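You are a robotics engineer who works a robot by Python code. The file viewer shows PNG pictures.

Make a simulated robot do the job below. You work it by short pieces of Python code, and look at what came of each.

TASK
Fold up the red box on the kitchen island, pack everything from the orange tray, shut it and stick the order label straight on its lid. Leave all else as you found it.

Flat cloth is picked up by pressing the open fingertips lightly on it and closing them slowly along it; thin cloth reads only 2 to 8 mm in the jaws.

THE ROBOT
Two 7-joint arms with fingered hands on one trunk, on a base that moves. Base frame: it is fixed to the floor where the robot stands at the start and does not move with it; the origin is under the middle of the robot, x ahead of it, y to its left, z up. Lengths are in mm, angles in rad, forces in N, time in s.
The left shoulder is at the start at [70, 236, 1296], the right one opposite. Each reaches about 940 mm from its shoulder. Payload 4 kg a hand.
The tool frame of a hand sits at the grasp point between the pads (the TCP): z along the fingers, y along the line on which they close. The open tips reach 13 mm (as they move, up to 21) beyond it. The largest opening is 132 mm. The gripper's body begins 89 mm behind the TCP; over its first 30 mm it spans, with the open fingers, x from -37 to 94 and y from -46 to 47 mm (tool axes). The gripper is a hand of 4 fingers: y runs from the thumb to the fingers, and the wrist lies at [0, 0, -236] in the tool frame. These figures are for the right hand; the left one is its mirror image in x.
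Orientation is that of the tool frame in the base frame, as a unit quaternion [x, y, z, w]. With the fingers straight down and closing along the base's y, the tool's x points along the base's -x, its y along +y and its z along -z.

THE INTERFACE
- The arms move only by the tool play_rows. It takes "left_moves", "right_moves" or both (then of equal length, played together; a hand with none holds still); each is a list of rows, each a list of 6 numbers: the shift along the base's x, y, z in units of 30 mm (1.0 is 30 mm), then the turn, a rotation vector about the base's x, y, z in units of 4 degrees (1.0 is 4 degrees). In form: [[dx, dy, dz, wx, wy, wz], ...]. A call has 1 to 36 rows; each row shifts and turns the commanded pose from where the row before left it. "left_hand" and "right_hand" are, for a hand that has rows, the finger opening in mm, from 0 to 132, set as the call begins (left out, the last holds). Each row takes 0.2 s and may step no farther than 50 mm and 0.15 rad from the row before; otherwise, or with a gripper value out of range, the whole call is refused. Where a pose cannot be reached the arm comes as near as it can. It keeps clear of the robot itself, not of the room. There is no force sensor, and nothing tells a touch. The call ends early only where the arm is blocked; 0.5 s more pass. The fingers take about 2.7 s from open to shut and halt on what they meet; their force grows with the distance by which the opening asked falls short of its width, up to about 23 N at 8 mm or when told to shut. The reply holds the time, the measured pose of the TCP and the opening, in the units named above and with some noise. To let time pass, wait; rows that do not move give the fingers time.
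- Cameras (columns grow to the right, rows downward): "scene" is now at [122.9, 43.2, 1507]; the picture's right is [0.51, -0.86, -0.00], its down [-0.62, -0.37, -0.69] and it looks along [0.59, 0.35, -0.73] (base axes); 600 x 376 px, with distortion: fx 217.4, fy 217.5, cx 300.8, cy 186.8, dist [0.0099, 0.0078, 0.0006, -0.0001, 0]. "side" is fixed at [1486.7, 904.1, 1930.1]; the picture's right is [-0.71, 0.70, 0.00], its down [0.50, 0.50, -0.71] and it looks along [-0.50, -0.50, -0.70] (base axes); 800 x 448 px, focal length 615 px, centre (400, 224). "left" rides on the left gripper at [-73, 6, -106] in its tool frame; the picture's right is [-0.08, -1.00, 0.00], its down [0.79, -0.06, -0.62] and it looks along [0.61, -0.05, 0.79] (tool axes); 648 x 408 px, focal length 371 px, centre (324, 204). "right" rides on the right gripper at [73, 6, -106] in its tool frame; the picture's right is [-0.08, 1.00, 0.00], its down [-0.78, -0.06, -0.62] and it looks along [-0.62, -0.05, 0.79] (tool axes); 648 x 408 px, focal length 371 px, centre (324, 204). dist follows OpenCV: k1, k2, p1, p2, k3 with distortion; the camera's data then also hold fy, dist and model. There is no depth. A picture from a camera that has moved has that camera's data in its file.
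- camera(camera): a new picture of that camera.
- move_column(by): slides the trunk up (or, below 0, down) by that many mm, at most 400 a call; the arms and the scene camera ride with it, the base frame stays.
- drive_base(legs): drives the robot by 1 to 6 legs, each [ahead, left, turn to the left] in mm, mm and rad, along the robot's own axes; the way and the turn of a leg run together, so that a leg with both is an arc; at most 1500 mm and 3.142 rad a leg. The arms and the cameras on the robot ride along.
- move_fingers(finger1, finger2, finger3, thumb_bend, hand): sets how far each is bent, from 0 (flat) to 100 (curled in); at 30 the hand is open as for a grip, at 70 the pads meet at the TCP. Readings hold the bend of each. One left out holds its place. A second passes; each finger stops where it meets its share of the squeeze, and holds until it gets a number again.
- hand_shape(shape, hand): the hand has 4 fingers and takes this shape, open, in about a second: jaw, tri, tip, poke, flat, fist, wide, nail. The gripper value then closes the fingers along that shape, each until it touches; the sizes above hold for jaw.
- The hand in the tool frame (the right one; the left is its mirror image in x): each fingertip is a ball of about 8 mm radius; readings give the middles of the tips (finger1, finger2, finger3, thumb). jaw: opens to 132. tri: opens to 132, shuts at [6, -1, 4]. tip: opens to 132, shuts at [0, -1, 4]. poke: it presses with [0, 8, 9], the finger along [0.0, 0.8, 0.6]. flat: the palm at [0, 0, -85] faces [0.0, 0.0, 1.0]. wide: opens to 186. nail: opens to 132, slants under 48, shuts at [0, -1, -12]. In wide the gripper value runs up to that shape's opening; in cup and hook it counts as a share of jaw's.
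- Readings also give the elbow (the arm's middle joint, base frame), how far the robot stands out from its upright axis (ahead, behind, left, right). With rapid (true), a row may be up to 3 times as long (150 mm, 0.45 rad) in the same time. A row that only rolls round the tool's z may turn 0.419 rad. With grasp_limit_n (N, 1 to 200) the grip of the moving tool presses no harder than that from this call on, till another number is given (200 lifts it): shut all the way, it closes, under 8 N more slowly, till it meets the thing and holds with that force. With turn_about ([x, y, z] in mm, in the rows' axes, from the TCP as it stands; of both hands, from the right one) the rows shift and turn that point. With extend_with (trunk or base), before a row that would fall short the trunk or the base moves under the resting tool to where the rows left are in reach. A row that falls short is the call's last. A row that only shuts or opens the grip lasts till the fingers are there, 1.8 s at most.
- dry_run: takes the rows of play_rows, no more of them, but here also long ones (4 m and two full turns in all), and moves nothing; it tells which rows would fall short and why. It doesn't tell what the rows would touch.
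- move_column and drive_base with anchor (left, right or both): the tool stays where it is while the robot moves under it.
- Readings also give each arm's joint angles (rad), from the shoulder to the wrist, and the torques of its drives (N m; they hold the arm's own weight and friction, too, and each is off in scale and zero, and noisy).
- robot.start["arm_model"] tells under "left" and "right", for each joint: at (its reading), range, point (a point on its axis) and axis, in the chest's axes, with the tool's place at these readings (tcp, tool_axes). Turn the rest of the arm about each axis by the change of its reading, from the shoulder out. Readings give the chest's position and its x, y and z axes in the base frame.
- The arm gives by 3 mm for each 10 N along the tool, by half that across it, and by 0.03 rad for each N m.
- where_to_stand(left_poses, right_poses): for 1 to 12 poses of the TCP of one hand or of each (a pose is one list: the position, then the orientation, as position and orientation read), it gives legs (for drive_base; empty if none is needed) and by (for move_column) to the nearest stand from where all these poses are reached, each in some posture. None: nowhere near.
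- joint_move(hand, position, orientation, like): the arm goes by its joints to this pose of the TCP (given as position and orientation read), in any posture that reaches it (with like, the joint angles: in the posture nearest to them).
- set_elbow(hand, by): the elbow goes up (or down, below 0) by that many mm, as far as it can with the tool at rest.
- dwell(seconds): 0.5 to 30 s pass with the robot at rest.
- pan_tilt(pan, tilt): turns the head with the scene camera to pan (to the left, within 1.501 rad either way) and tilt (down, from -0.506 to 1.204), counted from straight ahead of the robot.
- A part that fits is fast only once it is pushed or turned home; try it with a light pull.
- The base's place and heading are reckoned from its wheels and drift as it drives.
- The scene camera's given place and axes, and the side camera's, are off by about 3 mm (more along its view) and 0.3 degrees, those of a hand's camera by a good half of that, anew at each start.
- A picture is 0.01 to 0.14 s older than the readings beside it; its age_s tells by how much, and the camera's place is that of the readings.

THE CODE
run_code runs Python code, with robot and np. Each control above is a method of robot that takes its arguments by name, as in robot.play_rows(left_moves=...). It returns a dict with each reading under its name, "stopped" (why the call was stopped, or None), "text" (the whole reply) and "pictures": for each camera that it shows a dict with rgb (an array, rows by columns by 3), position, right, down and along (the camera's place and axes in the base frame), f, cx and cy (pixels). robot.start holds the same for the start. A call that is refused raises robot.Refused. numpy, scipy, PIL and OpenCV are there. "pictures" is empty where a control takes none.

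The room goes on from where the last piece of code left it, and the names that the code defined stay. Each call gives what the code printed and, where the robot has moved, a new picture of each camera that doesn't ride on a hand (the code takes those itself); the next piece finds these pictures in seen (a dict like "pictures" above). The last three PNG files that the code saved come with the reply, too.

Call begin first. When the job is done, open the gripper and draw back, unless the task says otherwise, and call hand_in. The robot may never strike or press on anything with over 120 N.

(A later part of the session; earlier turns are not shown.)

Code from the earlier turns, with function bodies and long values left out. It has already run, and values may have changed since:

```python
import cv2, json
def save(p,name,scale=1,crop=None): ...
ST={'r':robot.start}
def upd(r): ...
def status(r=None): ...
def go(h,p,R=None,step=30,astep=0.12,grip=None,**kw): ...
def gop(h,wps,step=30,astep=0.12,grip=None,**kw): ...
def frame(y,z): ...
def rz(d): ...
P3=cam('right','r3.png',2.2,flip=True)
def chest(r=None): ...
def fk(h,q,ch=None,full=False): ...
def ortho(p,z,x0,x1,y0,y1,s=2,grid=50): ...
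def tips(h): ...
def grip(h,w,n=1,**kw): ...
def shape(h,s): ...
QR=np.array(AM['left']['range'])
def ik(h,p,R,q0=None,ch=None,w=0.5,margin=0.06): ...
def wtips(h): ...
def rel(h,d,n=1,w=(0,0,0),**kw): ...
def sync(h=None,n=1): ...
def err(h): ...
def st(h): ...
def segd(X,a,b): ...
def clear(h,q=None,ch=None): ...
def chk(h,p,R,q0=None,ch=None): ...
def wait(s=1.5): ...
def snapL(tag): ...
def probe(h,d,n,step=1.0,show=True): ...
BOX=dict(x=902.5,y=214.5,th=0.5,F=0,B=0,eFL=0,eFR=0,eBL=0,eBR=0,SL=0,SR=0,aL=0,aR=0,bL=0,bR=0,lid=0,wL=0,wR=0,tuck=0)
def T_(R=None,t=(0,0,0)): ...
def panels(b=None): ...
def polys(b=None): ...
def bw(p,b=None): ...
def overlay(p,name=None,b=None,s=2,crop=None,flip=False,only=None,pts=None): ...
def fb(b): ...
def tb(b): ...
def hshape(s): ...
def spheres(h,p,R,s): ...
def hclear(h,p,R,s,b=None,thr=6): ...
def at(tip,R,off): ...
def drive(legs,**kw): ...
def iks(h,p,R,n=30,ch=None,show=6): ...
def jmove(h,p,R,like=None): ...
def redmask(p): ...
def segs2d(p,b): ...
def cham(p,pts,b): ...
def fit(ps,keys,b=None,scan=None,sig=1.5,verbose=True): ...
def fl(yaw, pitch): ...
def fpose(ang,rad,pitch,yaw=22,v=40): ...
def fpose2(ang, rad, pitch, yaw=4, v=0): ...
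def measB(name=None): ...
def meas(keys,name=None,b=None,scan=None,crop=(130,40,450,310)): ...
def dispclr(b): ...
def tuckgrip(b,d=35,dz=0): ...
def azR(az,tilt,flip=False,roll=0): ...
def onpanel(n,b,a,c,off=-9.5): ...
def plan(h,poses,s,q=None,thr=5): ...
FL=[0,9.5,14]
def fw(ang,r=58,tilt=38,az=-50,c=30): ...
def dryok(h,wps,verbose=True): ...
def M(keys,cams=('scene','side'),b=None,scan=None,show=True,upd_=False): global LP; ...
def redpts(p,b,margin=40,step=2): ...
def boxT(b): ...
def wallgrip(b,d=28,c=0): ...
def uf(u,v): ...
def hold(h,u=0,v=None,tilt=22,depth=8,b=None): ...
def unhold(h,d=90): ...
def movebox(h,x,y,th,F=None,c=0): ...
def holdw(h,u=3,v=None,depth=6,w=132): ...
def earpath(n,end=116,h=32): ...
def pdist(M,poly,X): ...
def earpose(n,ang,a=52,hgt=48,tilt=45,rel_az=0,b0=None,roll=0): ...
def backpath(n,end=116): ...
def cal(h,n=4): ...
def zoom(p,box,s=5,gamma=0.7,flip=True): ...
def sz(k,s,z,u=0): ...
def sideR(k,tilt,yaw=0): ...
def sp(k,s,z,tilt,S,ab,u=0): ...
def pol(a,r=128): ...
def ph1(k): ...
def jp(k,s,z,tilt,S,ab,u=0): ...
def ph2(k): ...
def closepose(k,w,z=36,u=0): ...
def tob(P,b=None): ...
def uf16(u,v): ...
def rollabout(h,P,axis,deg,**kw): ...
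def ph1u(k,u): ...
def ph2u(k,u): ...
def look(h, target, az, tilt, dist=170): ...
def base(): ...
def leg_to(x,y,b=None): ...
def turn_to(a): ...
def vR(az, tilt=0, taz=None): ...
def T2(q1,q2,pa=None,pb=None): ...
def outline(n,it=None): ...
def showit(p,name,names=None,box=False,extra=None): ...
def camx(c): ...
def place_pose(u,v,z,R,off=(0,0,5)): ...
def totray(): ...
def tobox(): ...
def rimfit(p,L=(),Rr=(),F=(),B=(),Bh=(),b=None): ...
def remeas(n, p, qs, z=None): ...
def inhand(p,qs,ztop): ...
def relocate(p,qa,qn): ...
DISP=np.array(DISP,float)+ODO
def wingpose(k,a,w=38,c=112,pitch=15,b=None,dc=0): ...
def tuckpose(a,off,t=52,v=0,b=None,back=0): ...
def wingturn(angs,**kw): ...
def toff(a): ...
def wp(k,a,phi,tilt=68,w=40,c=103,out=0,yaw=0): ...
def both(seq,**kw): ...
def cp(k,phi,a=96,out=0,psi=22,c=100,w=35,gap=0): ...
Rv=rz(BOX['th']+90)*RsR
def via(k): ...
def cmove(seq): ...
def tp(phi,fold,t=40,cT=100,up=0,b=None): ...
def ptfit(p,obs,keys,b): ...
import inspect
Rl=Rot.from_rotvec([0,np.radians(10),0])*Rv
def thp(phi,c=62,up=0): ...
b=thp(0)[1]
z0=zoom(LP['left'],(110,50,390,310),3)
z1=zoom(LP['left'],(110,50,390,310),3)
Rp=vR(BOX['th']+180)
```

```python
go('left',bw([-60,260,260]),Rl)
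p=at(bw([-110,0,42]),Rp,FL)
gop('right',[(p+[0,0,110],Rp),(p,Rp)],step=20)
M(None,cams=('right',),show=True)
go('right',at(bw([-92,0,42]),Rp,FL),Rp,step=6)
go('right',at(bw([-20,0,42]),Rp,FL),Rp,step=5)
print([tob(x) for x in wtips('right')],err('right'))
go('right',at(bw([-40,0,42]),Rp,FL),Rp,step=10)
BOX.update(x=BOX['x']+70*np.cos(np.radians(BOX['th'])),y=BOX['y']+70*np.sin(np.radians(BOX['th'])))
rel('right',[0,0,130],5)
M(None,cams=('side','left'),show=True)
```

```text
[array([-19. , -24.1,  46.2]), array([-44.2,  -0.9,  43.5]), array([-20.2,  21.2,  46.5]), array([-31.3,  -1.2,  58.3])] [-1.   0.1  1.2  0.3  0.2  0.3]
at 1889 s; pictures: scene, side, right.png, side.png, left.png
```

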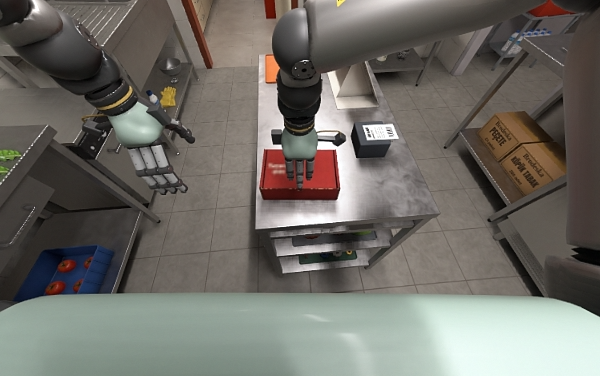

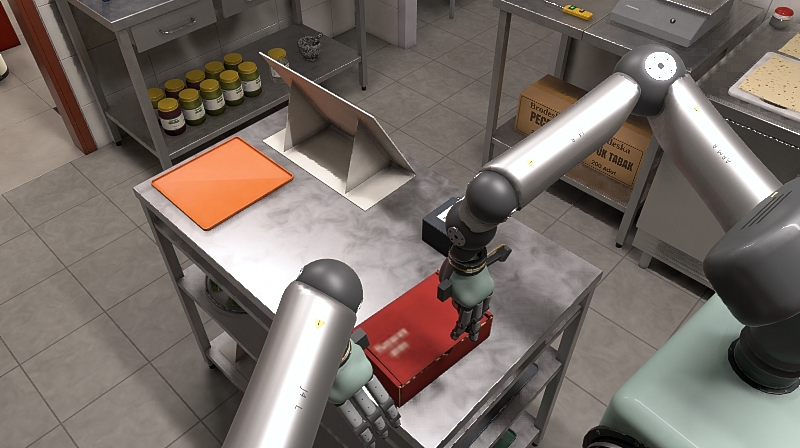

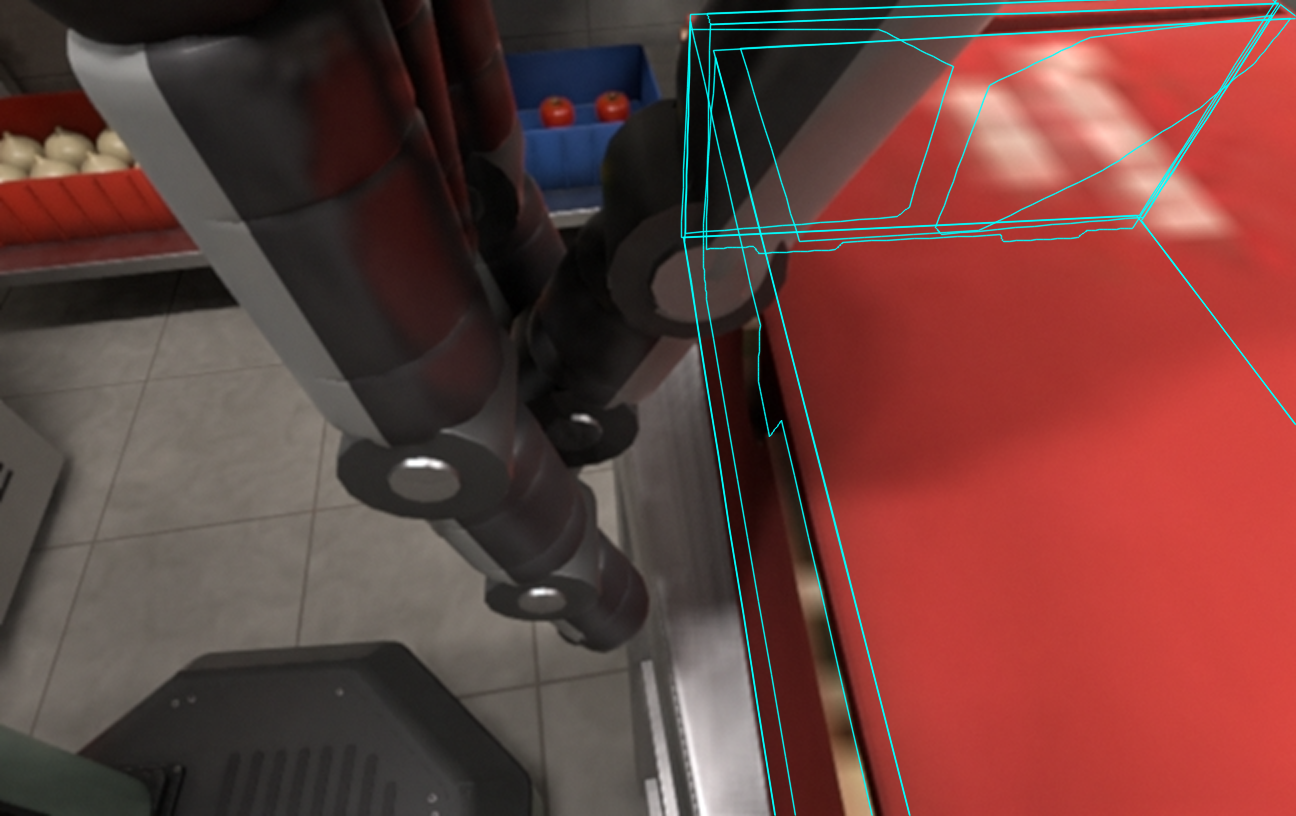

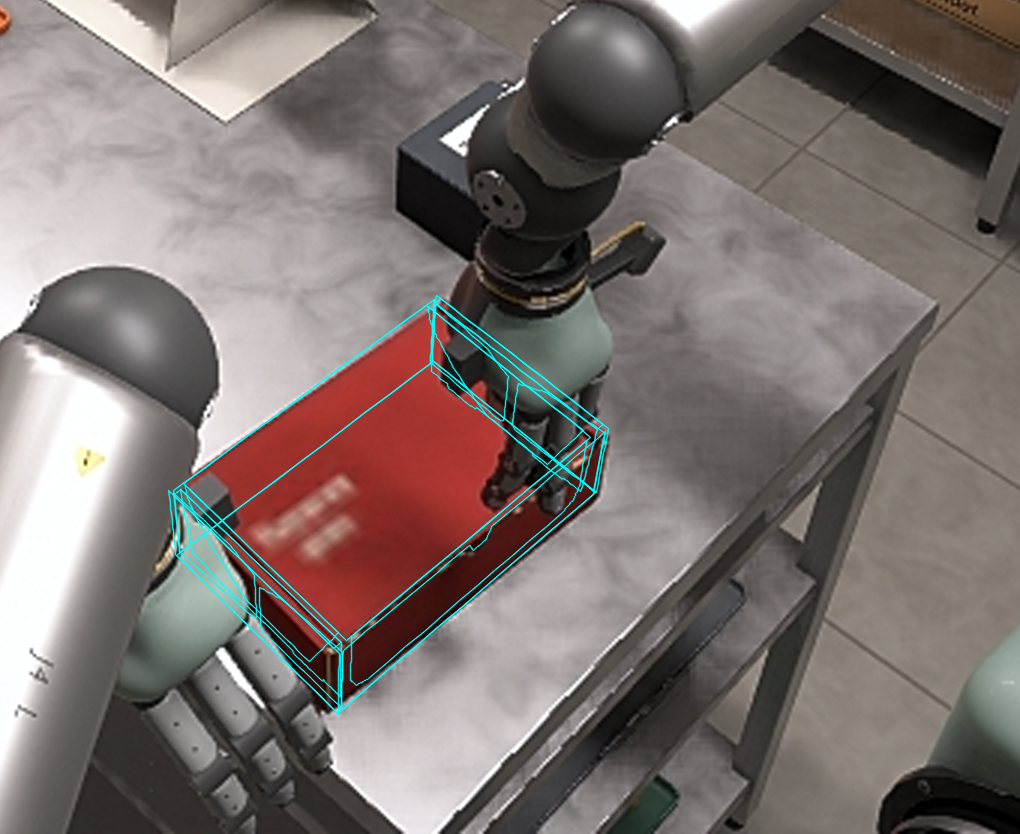

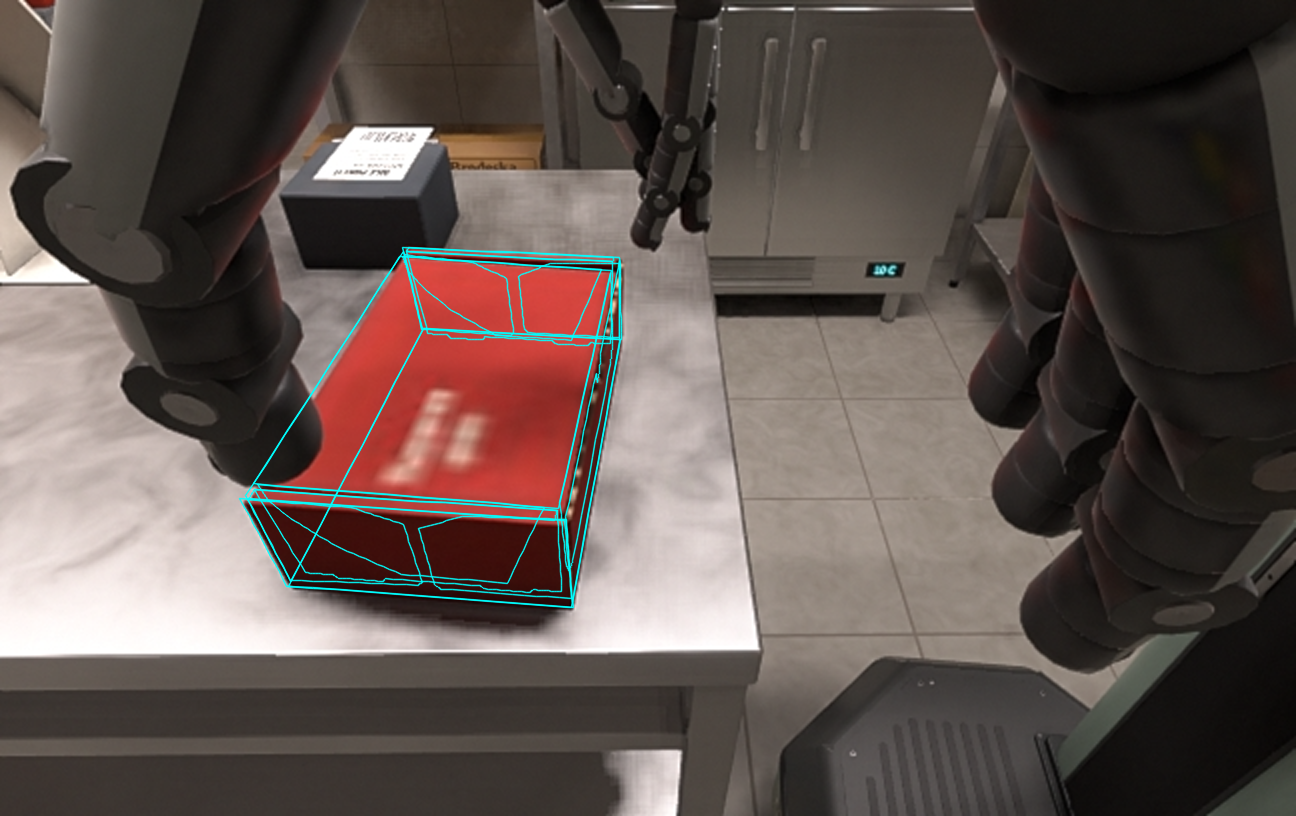

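```python
shape('right','jaw');grip('right',132,3)
gop('right',[(np.array([800,420,1090.]),Rv),(np.array([590,275,1050.]),Rv)])
pA=camx('right');save(zoom(pA,(0,0,648,408),2,gamma=0.9),'right.png')
save(ortho(pA,937,540,740,180,340,s=5,grid=20),'o1.png');status()
```

```text
left [1197.4, 529.5, 1126.3] y [0.02, 1.0, -0.01] z [-0.18, -0.0, -0.98] w 118.5 jaw q [2.368, 1.065, -2.073, 2.197, -1.353, 0.489, -0.44] elb [1465.1, 732.4, 1425.8]
right [588.9, 274.4, 1051.3] y [0.02, 1.0, 0.0] z [-0.0, 0.0, -1.0] w 131.4 jaw q [1.934, 0.307, -2.515, 0.805, -1.176, 0.81, -1.084] elb [610.8, 580.4, 1394.7]
t 1894.4 stopped None base [946.7, 963.9, -1.602] trunk [-778.0, 162.0]
at 1894 s; pictures: scene, side, right.png, o1.png
```

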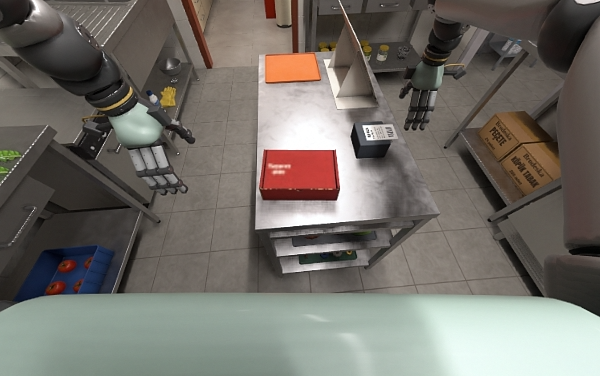

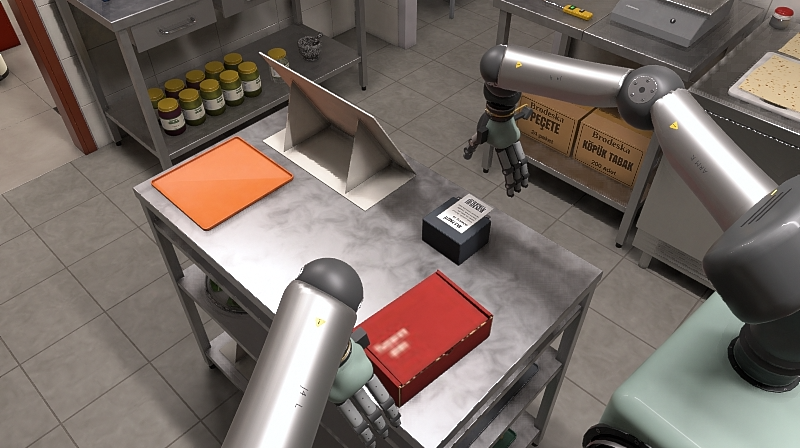

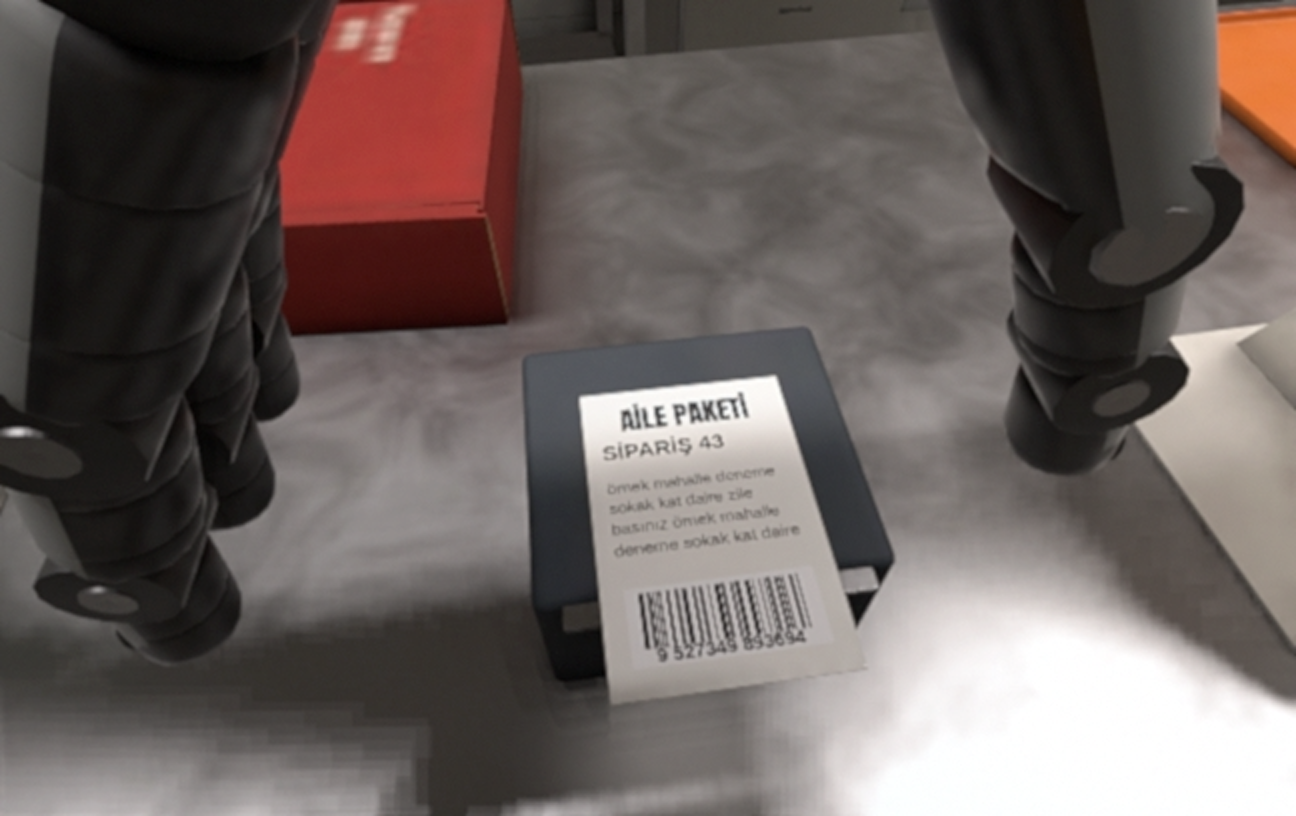

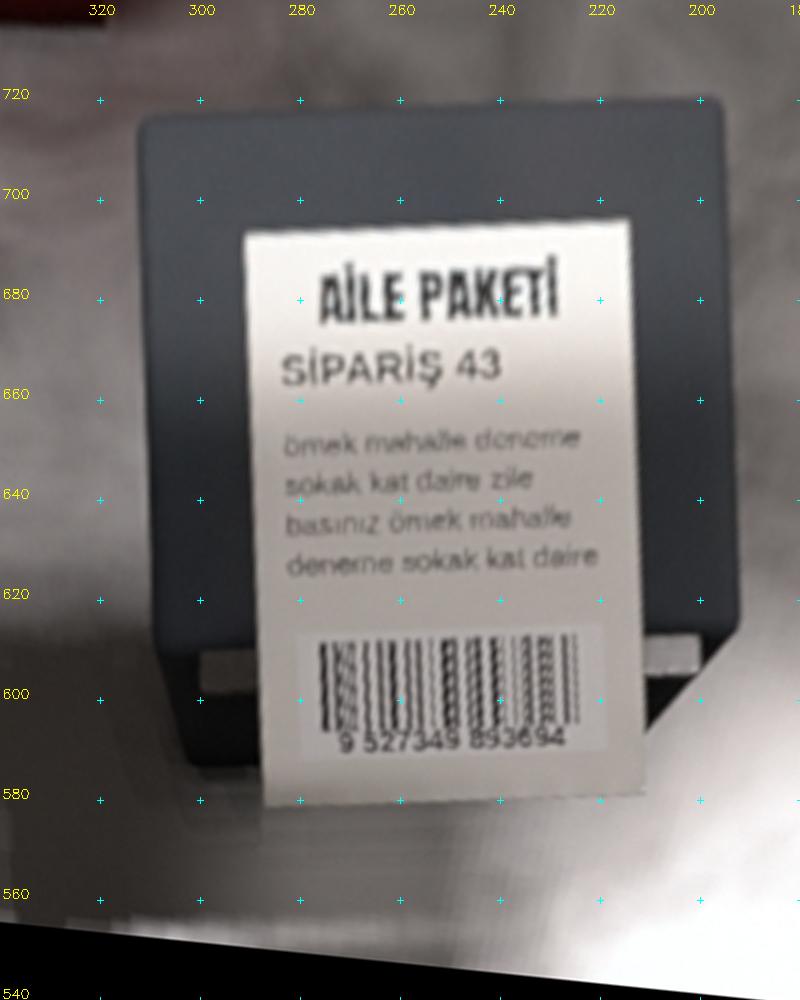

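```python
go('right',np.array([560,380,1040.]),Rv)
pB=camx('right');save(zoom(pB,(0,0,648,408),2,gamma=0.9),'right.png')
save(ortho(pB,937,540,740,180,340,s=5,grid=20),'o1.png')
```

```text
at 1896 s; pictures: scene, side, right.png, o1.png
```

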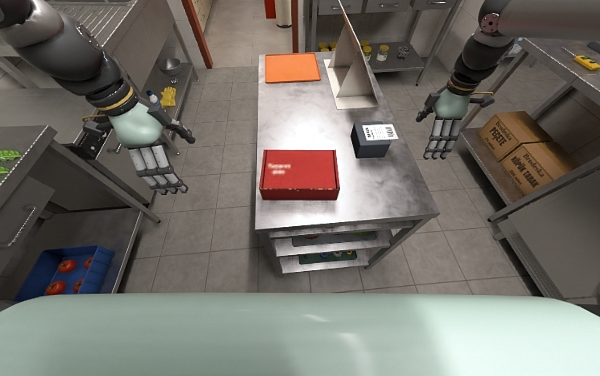

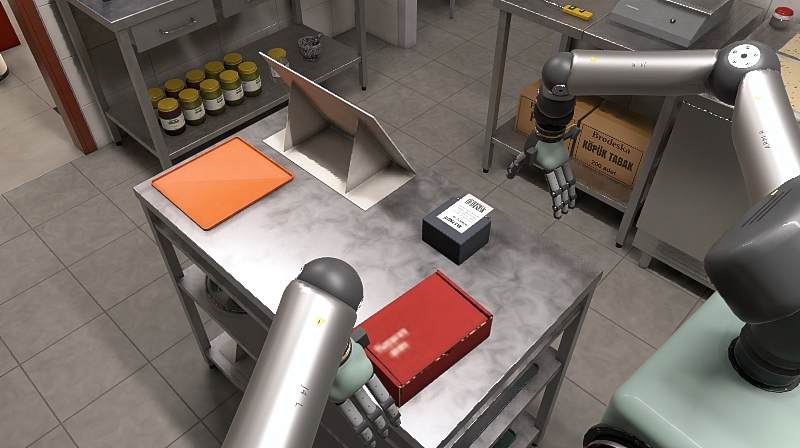

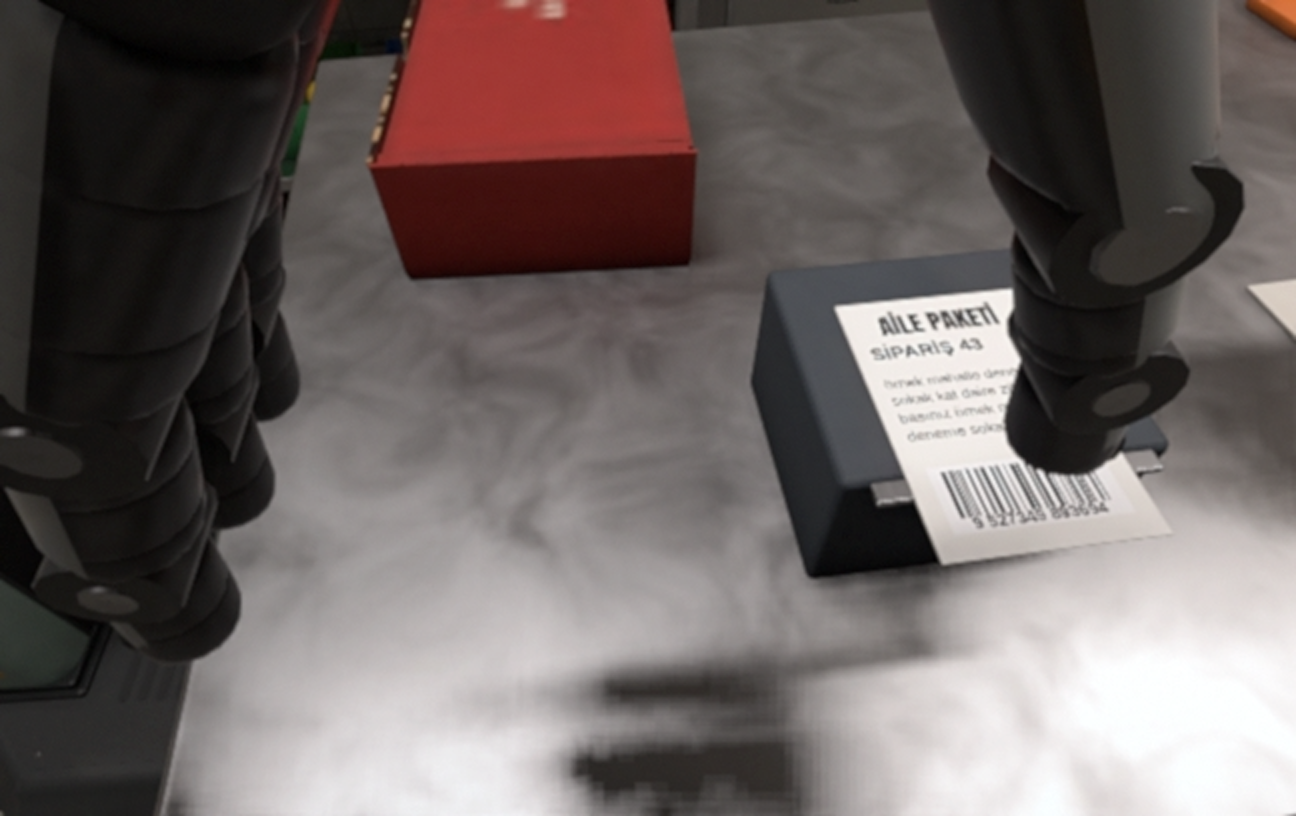

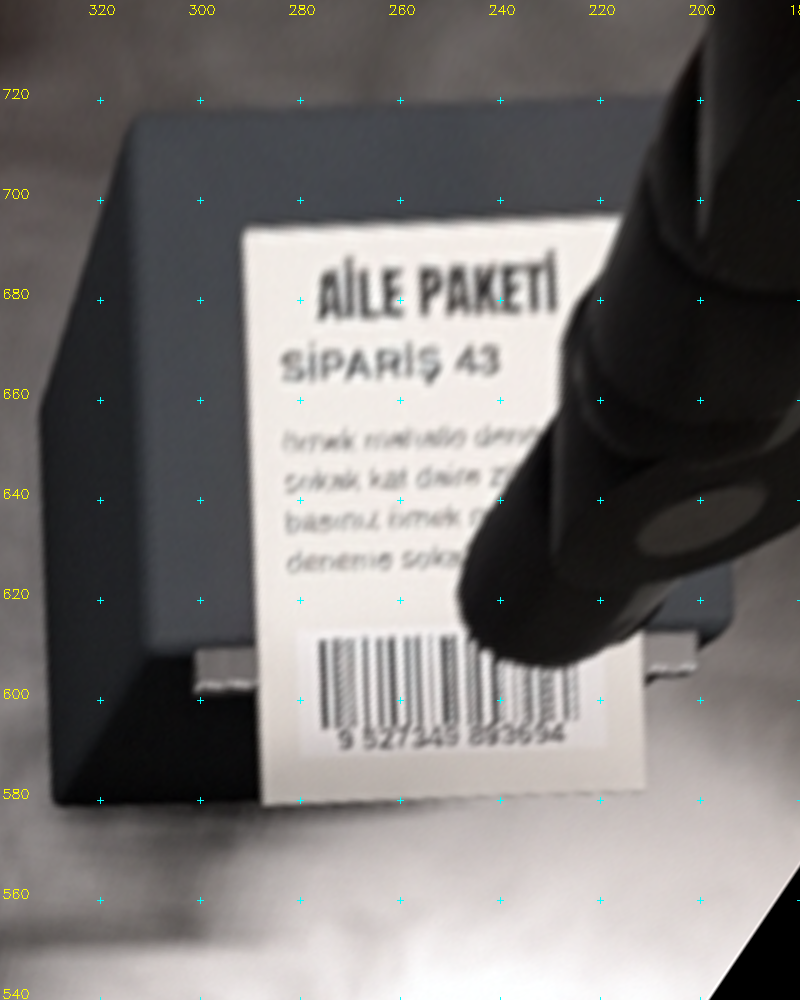

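```python
LAB=dict(e=np.array([580.1,249.2,937.]),yaw=1.8)
def chb(bx,by,hd,dz):
    c,C=chest();b0=base();Rd=rz(hd-np.degrees(b0[2]));c2=Rd.apply(c-[b0[0],b0[1],0])+[bx,by,dz];return c2,Rd.as_matrix()@C
def lev(az,pitch=0,flip=False):
    a=np.radians(az);t=np.radians(pitch);z=np.array([np.cos(a)*np.cos(t),np.sin(a)*np.cos(t),-np.sin(t)]);y=np.array([np.cos(a)*np.sin(t),np.sin(a)*np.sin(t),np.cos(t)])
    return frame(-y if flip else y,z)
def marg(q): return np.min(np.minimum(q-QR[:,0],QR[:,1]-q))
print(chest(),ST['r']['trunk travel left (down, up)'])
rng=np.random.default_rng(0)
poses=[([530,248,937],lev(1.8)),([588,249.5,937],lev(1.8)),([570,249,1030],lev(1.8)),([740,400,1030],lev(-45)),([915,460,1000],lev(-91.7,5)),([915,455,955],lev(-91.7,12)),([915,520,965],lev(-91.7,12))]
res=[]
for bx,by,hd,dz in [(946,964,-91.8,0),(946,964,-91.8,-150),(820,964,-91.8,0),(820,964,-91.8,-150),(700,964,-91.8,-150),(820,1020,-91.8,-150),(700,1000,-75,-150),(600,950,-60,-150),(820,964,-91.8,-300)]:
    ch=chb(bx,by,hd,dz);best=None
    for s in [[0.1,1.1,-1.2,1.6,0.7,0.7,-2.2],[0.1,1.1,-1.2,1.6,0.7,0.7,2.2],[0.8,0.7,-0.8,1.2,0,1,1.5],[0.8,0.7,-0.8,1.2,0,1,-1.5],[1.5,0.7,-1.5,1.2,0,1,1.5],[1.5,0.7,-1.5,1.2,0,1,-1.5]]:
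        q=np.array(s);E=[];Q=[]
        for P,R in poses:
            q,e,ea=ik('right',np.array(P,float),R,q,ch,margin=0.15);E.append(e+3*ea);Q.append(q)
        sc=sum(E)
        if best is None or sc<best[0]: best=(sc,E,Q)
    print(bx,by,hd,dz,np.round(best[1]).tolist());print('   ',np.round(best[2][1],2).tolist(),np.round(best[2][5],2).tolist(),[clear('right',q,ch) for q in (best[2][1],best[2][5])])
```

```text
(array([ 948.7,  958.8, 1299.8]), array([[-0.,  1.,  0.],
       [-1., -0., -0.],
       [-0., -0.,  1.]])) [-778.0, 162.0]
946 964 -91.8 0 [132.0, 107.0, 84.0, 0.0, 0.0, 0.0, 0.0]
    [1.08, 0.54, -1.61, 0.19, 0.0, 1.67, 1.06] [-0.4, -0.16, -0.68, 2.02, 0.64, -0.18, -0.44] [(257, 67), (540, 66)]
946 964 -91.8 -150 [89.0, 62.0, 53.0, 0.0, 0.0, 0.0, 21.0]
    [1.27, 0.56, -1.6, 0.19, -0.0, 1.83, 1.25] [-0.18, -0.25, -0.92, 2.31, 1.08, -0.44, -0.89] [(232, 43), (540, -89)]
820 964 -91.8 0 [84.0, 66.0, 39.0, 0.0, 0.0, 0.0, 0.0]
    [1.08, 0.38, -1.6, 0.19, 0.0, 1.63, 1.06] [-0.12, -0.25, -1.04, 1.67, 1.07, -0.13, -0.34] [(237, 53), (540, 60)]
820 964 -91.8 -150 [37.0, 17.0, 4.0, 0.0, 22.0, 23.0, 27.0]
    [1.26, 0.39, -1.59, 0.18, 0.0, 1.79, 1.26] [0.09, -0.25, -1.2, 1.98, 1.32, -0.38, -0.65] [(206, 32), (538, -88)]
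700 964 -91.8 -150 [4.0, 0.0, 0.0, 0.0, 36.0, 20.0, 61.0]
    [1.26, 0.38, -1.6, 0.49, 0.07, 1.52, 1.31] [1.31, -0.25, -1.79, 1.67, 0.0, -1.86, 1.78] [(195, 28), (506, 68)]
820 1020 -91.8 -150 [79.0, 61.0, 49.0, 0.0, 10.0, 0.0, 35.0]
    [1.29, 0.38, -1.59, 0.19, -0.0, 1.65, 1.28] [1.39, 0.07, -1.83, 1.92, 0.02, -1.84, 1.81] [(236, 42), (540, 69)]
700 1000 -75 -150 [0.0, 0.0, 0.0, 0.0, 58.0, 43.0, 81.0]
    [1.16, 0.84, -1.47, 0.77, 0.08, 1.43, 1.31] [1.33, 0.15, -1.74, 1.87, 0.0, -1.86, 1.81] [(195, 28), (468, 68)]
600 950 -60 -150 [0.0, 0.0, 0.0, 53.0, 82.0, 84.0, 102.0]
    [0.35, 1.02, -0.16, 1.3, -1.0, 0.9, 0.55] [0.17, -0.25, -0.96, 1.8, 1.32, -0.21, -0.48] [(195, 28), (514, -83)]
820 964 -91.8 -300 [13.0, 0.0, 0.0, 0.0, 50.0, 46.0, 83.0]
    [1.48, 0.56, -1.58, 0.49, -0.0, 1.69, 1.47] [1.34, 0.17, -1.44, 2.19, 0.0, -1.86, 1.44] [(195, 28), (485, 13)]
at 1896 s; pictures: none, as the robot has not moved
```

```python
def scan(stands,poses,seeds,h='right'):
    for bx,by,hd,dz in stands:
        ch=chb(bx,by,hd,dz);out=[]
        for s in seeds:
            q=np.array(s,float);E=[];Q=[]
            for P,R in poses:
                q,e,ea=ik(h,np.array(P,float),R,q,ch,margin=0.2);E.append(e+3*ea);Q.append(q)
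            if max(E)<2 and not any(np.abs(Q[1]-o[1]).max()<0.5 for o in out): out.append(Q)
        print((bx,by,hd,dz))
        for Q in out: print('    ',np.round(Q[1],2).tolist(),'elb',fk(h,Q[1],ch,True)[2][3].round(),clear(h,Q[1],ch),'dq',np.round(np.ptp(np.array(Q),axis=0).max(),2))
seeds=[[0.1,1.1,-1.2,1.6,0.7,0.7,2.2],[0.8,0.7,-0.8,1.2,0,1,1.2],[1.3,0.7,-1.5,1.2,0,1,1.3],[0.3,0.9,-0.3,1.3,-0.8,0.9,0.5],[0,0.5,-0.5,2,0,-0.3,0]]
scan([(650,920,-91.8,-150),(650,920,-75,-150),(650,920,-75,-50),(600,920,-70,-100),(550,920,-60,-100)],poses[:3],seeds)
scan([(1100,1000,-91.8,0),(1100,1000,-91.8,-100),(1150,1000,-110,-50),(1150,1000,-120,-100),(1050,1050,-91.8,-50),(1200,950,-125,-100),(1200,950,-125,0)],poses[4:],seeds)
```

```text
(650, 920, -91.8, -150)
     [1.29, 0.51, -1.85, 0.89, 0.64, 1.2, 1.74] elb [ 261.  557. 1052.] (195, 14) dq 0.26
     [1.24, 0.56, -1.54, 0.98, -0.14, 1.21, 1.13] elb [ 246.  567. 1049.] (195, 28) dq 0.21
     [1.21, 0.5, -1.32, 0.87, -0.69, 1.2, 0.69] elb [ 264.  559. 1044.] (195, 28) dq 0.23
(650, 920, -75, -150)
     [1.2, 1.06, -1.69, 1.31, 0.34, 1.09, 1.43] elb [ 211.  539. 1075.] (195, 28) dq 0.23
     [0.97, 1.05, -1.22, 1.32, -0.22, 1.09, 1.05] elb [ 208.  552. 1046.] (195, 28) dq 0.18
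     [0.8, 0.91, -0.73, 1.2, -0.94, 1.0, 0.56] elb [ 236.  548. 1006.] (195, 28) dq 0.26
(650, 920, -75, -50)
     [1.02, 0.85, -1.75, 0.97, 0.74, 1.18, 1.62] elb [ 263.  523. 1113.] (195, 22) dq 0.37
     [0.91, 0.91, -1.36, 1.08, -0.05, 1.21, 1.01] elb [ 244.  540. 1108.] (195, 28) dq 0.29
     [0.85, 0.85, -1.07, 0.99, -0.68, 1.18, 0.53] elb [ 259.  536. 1095.] (195, 28) dq 0.32
(600, 920, -70, -100)
     [1.09, 1.06, -1.69, 1.31, 0.44, 1.01, 1.41] elb [ 193.  511. 1104.] (195, 28) dq 0.24
     [0.81, 1.05, -1.15, 1.33, -0.16, 1.03, 1.0] elb [ 186.  531. 1072.] (195, 28) dq 0.2
     [0.62, 0.88, -0.6, 1.22, -0.9, 0.92, 0.5] elb [ 215.  537. 1025.] (195, 28) dq 0.25
(550, 920, -60, -100)
     [0.79, 1.24, -1.35, 1.47, 0.32, 0.91, 1.28] elb [ 158.  490. 1105.] (195, 28) dq 0.21
     [0.27, 0.95, -0.22, 1.4, -0.83, 0.82, 0.58] elb [ 183.  529. 1006.] (195, 28) dq 0.22
(1100, 1000, -91.8, 0)
     [0.15, 0.68, -1.12, 2.1, 1.1, -0.57, 0.22] elb [ 666.  886. 1016.] (540, 66) dq 0.16
     [-0.38, 0.04, -0.28, 2.15, 0.31, -0.38, -0.13] elb [ 860. 1036.  965.] (540, 54) dq 0.2
(1100, 1000, -91.8, -100)
(1150, 1000, -110, -50)
     [0.49, 0.62, -1.28, 2.06, 0.75, -0.72, 0.44] elb [686. 935. 989.] (540, 60) dq 0.19
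     [-0.09, 0.13, -0.49, 2.09, 0.2, -0.59, -0.0] elb [ 878. 1027.  902.] (540, -9) dq 0.19
(1150, 1000, -120, -100)
     [0.7, 0.49, -1.37, 2.04, 0.57, -0.84, 0.58] elb [686. 941. 959.] (540, 48) dq 0.22
     [0.09, 0.08, -0.66, 2.06, 0.18, -0.73, 0.03] elb [ 876. 1010.  856.] (540, -55) dq 0.21
(1050, 1050, -91.8, -50)
     [0.32, 0.5, -1.12, 2.06, 1.12, -0.73, 0.08] elb [667. 879. 951.] (540, 40) dq 0.24
     [-0.18, -0.08, -0.4, 2.1, 0.46, -0.51, -0.31] elb [ 853. 1018.  905.] (540, -6) dq 0.18
(1200, 950, -125, -100)
     [0.69, 0.62, -1.34, 2.13, 0.42, -0.77, 0.69] elb [708. 967. 973.] (540, 62) dq 0.74
(1200, 950, -125, 0)
     [0.56, 0.58, -1.4, 1.92, 0.54, -0.52, 0.62] elb [ 737.  982. 1041.] (540, 69) dq 0.19
     [-0.03, 0.19, -0.58, 1.93, -0.01, -0.44, 0.14] elb [ 919. 1043.  955.] (540, 44) dq 0.19
at 1896 s; pictures: none, as the robot has not moved
```

```python
rel('right',[0,60,60],3);rel('left',[0,40,40],2)
drive([leg_to(620,935)])
b0=base();drive([[0,0,float(np.radians(-72)-b0[2])]])
r=upd(robot.move_column(by=-80));wait(0.5);sync();status()
M(None,cams=('side',),show=True)
```

```text
drive None [625.2, 935.3, -1.596] [622.0, 288.0, 609.0, 567.0]
drive None [621.9, 936.4, -1.261] [622.0, 288.0, 609.0, 567.0]
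left [990.1, 647.7, 1086.3] y [-0.31, 0.95, -0.01] z [-0.17, -0.06, -0.98] w 118.6 jaw q [2.562, 1.105, -2.1, 2.3, -1.4, 0.621, -0.382] elb [1187.2, 923.1, 1362.7]
right [429.4, 312.1, 1022.4] y [-0.31, 0.95, 0.0] z [0.0, 0.0, -1.0] w 131.4 jaw q [2.307, 0.855, -2.321, 1.677, -1.368, 0.442, -0.89] elb [243.6, 537.0, 1366.5]
t 1906.5 stopped None base [621.9, 936.4, -1.261] trunk [-699.0, 241.0]
at 1906 s; pictures: scene, side, side.png
```

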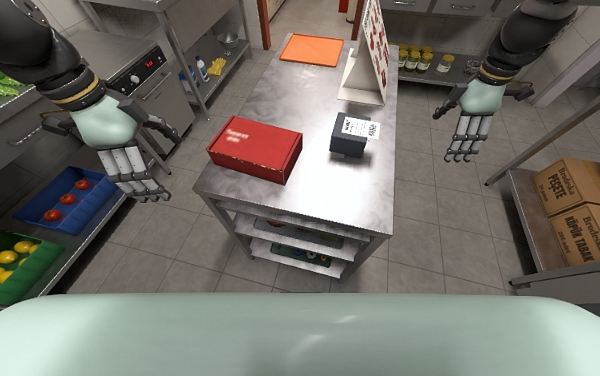

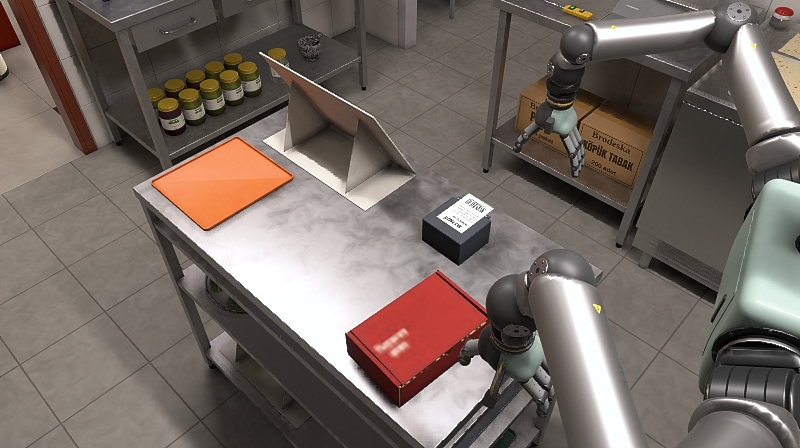

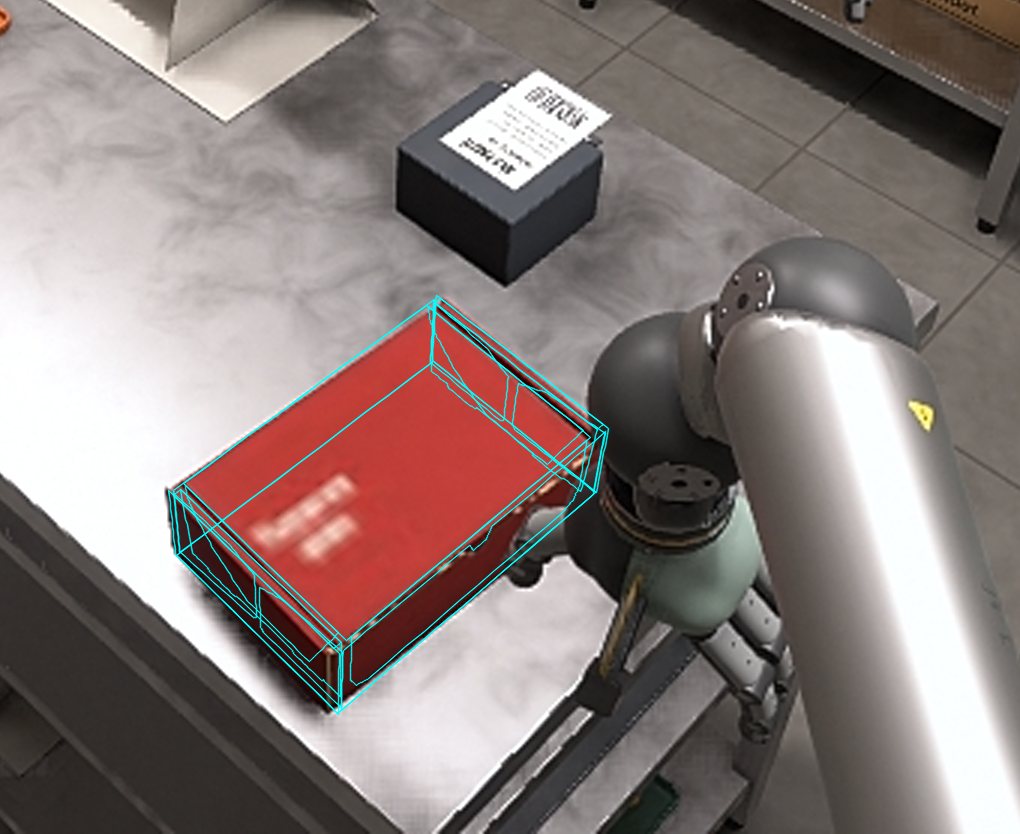

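```python
import os,glob
print(os.getcwd(),sorted(glob.glob('*.png')))
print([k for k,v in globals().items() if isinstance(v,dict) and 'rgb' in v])
pA=camx('right');save(ortho(pA,937,540,740,180,340,s=5,grid=20),'o1.png')
for tg in [(640,-100,990),(640,-200,990)]:
    for az in (-30,-45):
        p,R=look('right',tg,az,25,330);chk('right',p,R);print(hclear('right',p,R,[30]*4,thr=60))
```

```text
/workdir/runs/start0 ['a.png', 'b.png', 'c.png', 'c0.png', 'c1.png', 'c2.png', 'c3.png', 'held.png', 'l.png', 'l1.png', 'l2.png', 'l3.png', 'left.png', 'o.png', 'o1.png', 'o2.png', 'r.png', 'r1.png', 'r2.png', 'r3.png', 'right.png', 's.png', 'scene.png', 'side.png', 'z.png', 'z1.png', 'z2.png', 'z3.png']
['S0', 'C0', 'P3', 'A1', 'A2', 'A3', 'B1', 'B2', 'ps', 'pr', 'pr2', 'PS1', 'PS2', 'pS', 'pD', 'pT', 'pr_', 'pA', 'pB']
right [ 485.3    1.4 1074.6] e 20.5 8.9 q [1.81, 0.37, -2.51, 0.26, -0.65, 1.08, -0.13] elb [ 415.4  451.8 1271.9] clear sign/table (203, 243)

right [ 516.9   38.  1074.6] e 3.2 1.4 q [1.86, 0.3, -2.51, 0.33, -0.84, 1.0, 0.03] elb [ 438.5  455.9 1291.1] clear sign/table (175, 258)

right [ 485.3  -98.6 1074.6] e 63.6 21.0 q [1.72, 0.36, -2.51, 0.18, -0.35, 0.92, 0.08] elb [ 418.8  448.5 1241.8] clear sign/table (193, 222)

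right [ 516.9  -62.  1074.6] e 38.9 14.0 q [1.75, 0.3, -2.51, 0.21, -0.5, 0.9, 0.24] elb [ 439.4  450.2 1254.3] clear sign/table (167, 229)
at 1906 s; pictures: o1.png
```

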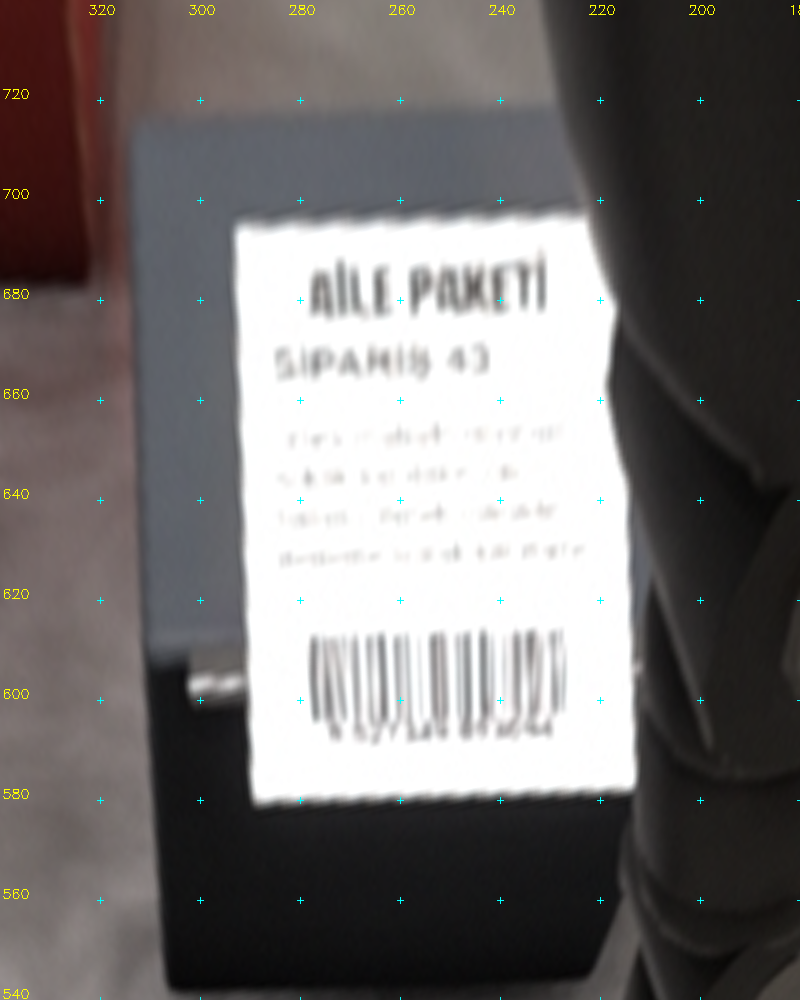

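```python
LAB=dict(e=np.array([580.5,251.2,937.]),yaw=1.8)
L=[]
for k in ['C0','P3','A1','A2','A3','B1','B2','pr','pr2','PS1','PS2','pS','pD','pT','pr_']:
    p=globals()[k];print(k,np.round(p['position']),np.round(p['along'],2),p['rgb'].shape)
    im=cv2.resize(np.ascontiguousarray(p['rgb'][::-1,::-1]),(324,204));cv2.putText(im,k,(5,20),0,0.7,(255,255,0),2);L.append(im)
L.append(L[0]*0)
save(np.vstack([np.hstack(L[i:i+4]) for i in range(0,16,4)]),'z1.png')
```

```text
C0 [ 123.   43. 1507.] [ 0.6  0.3 -0.7] (376, 600, 3)
P3 [ 403. -217. 1117.] [ 0.7 -0.  -0.7] (408, 648, 3)
A1 [1122. -308. 1146.] [-0.6  0.1 -0.8] (408, 648, 3)
A2 [ 966. -115. 1145.] [-0.1 -0.6 -0.8] (408, 648, 3)
A3 [ 624.  422. 1258.] [ 0.6 -0.1 -0.8] (408, 648, 3)
B1 [ 737.  253. 1148.] [ 0.4  0.  -0.9] (408, 648, 3)
B2 [ 576.  263. 1150.] [ 0.4  0.1 -0.9] (408, 648, 3)
pr [ 672.  505. 1219.] [ 0.6 -0.1 -0.8] (408, 648, 3)
pr2 [ 891.  497. 1063.] [ 0.6 -0.1 -0.8] (408, 648, 3)
PS1 [1038.  974. 1529.] [ 0.8 -0.1 -0.5] (376, 600, 3)
PS2 [1006.  913. 1524.] [ 0.5 -0.6 -0.6] (376, 600, 3)
pS [1370.  429. 1496.] [-0.6 -0.  -0.8] (376, 600, 3)
pD [1486.  900. 1930.] [-0.5 -0.5 -0.7] (448, 800, 3)
pT [1381. -423. 1496.] [-0.6 -0.  -0.8] (376, 600, 3)
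pr_ [1023.  460. 1137.] [-0.6  0.1 -0.8] (408, 648, 3)
at 1906 s; pictures: z1.png
```

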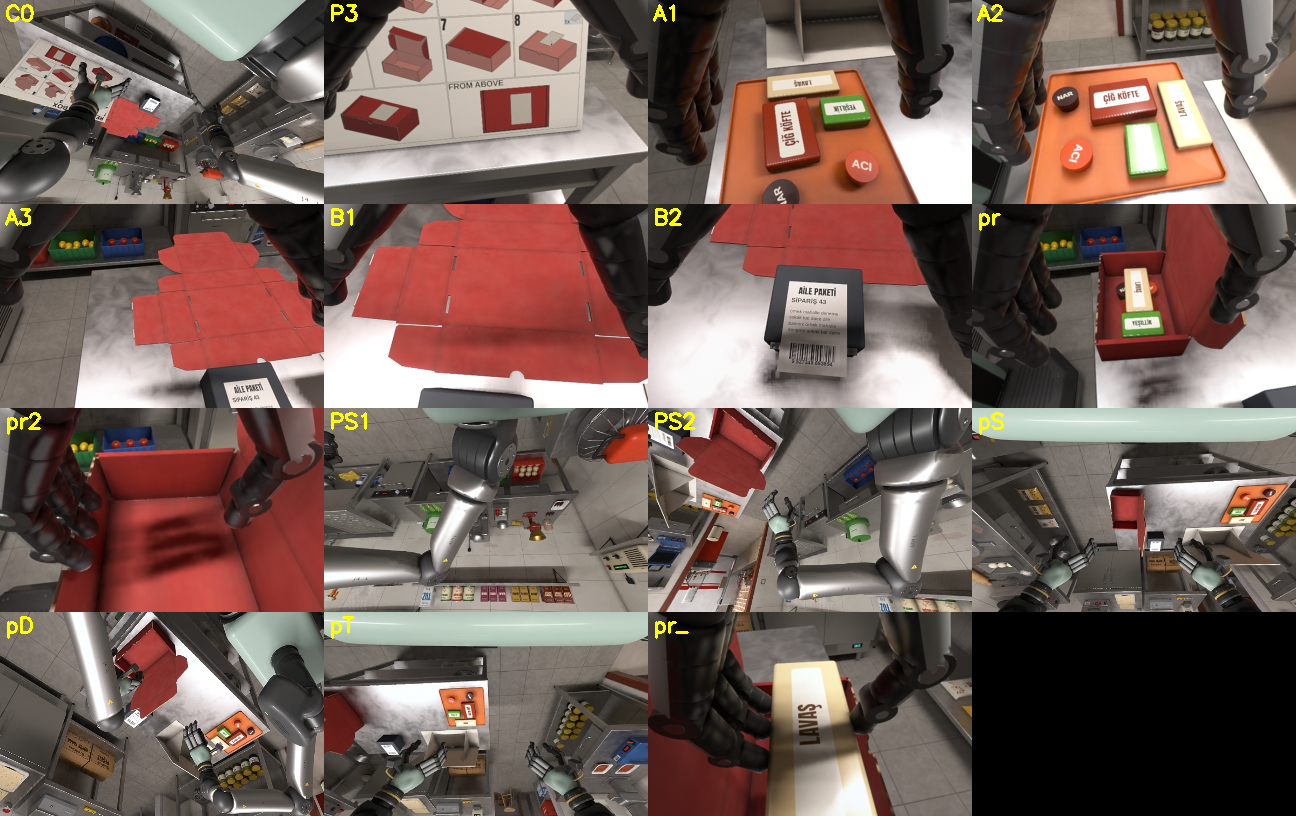

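```python
save(zoom(P3,(0,0,560,300),3,gamma=0.9),'z1.png')
save(zoom(P3,(290,150,510,280),7,gamma=0.8),'z2.png')
```

```text
at 1906 s; pictures: z1.png, z2.png
```

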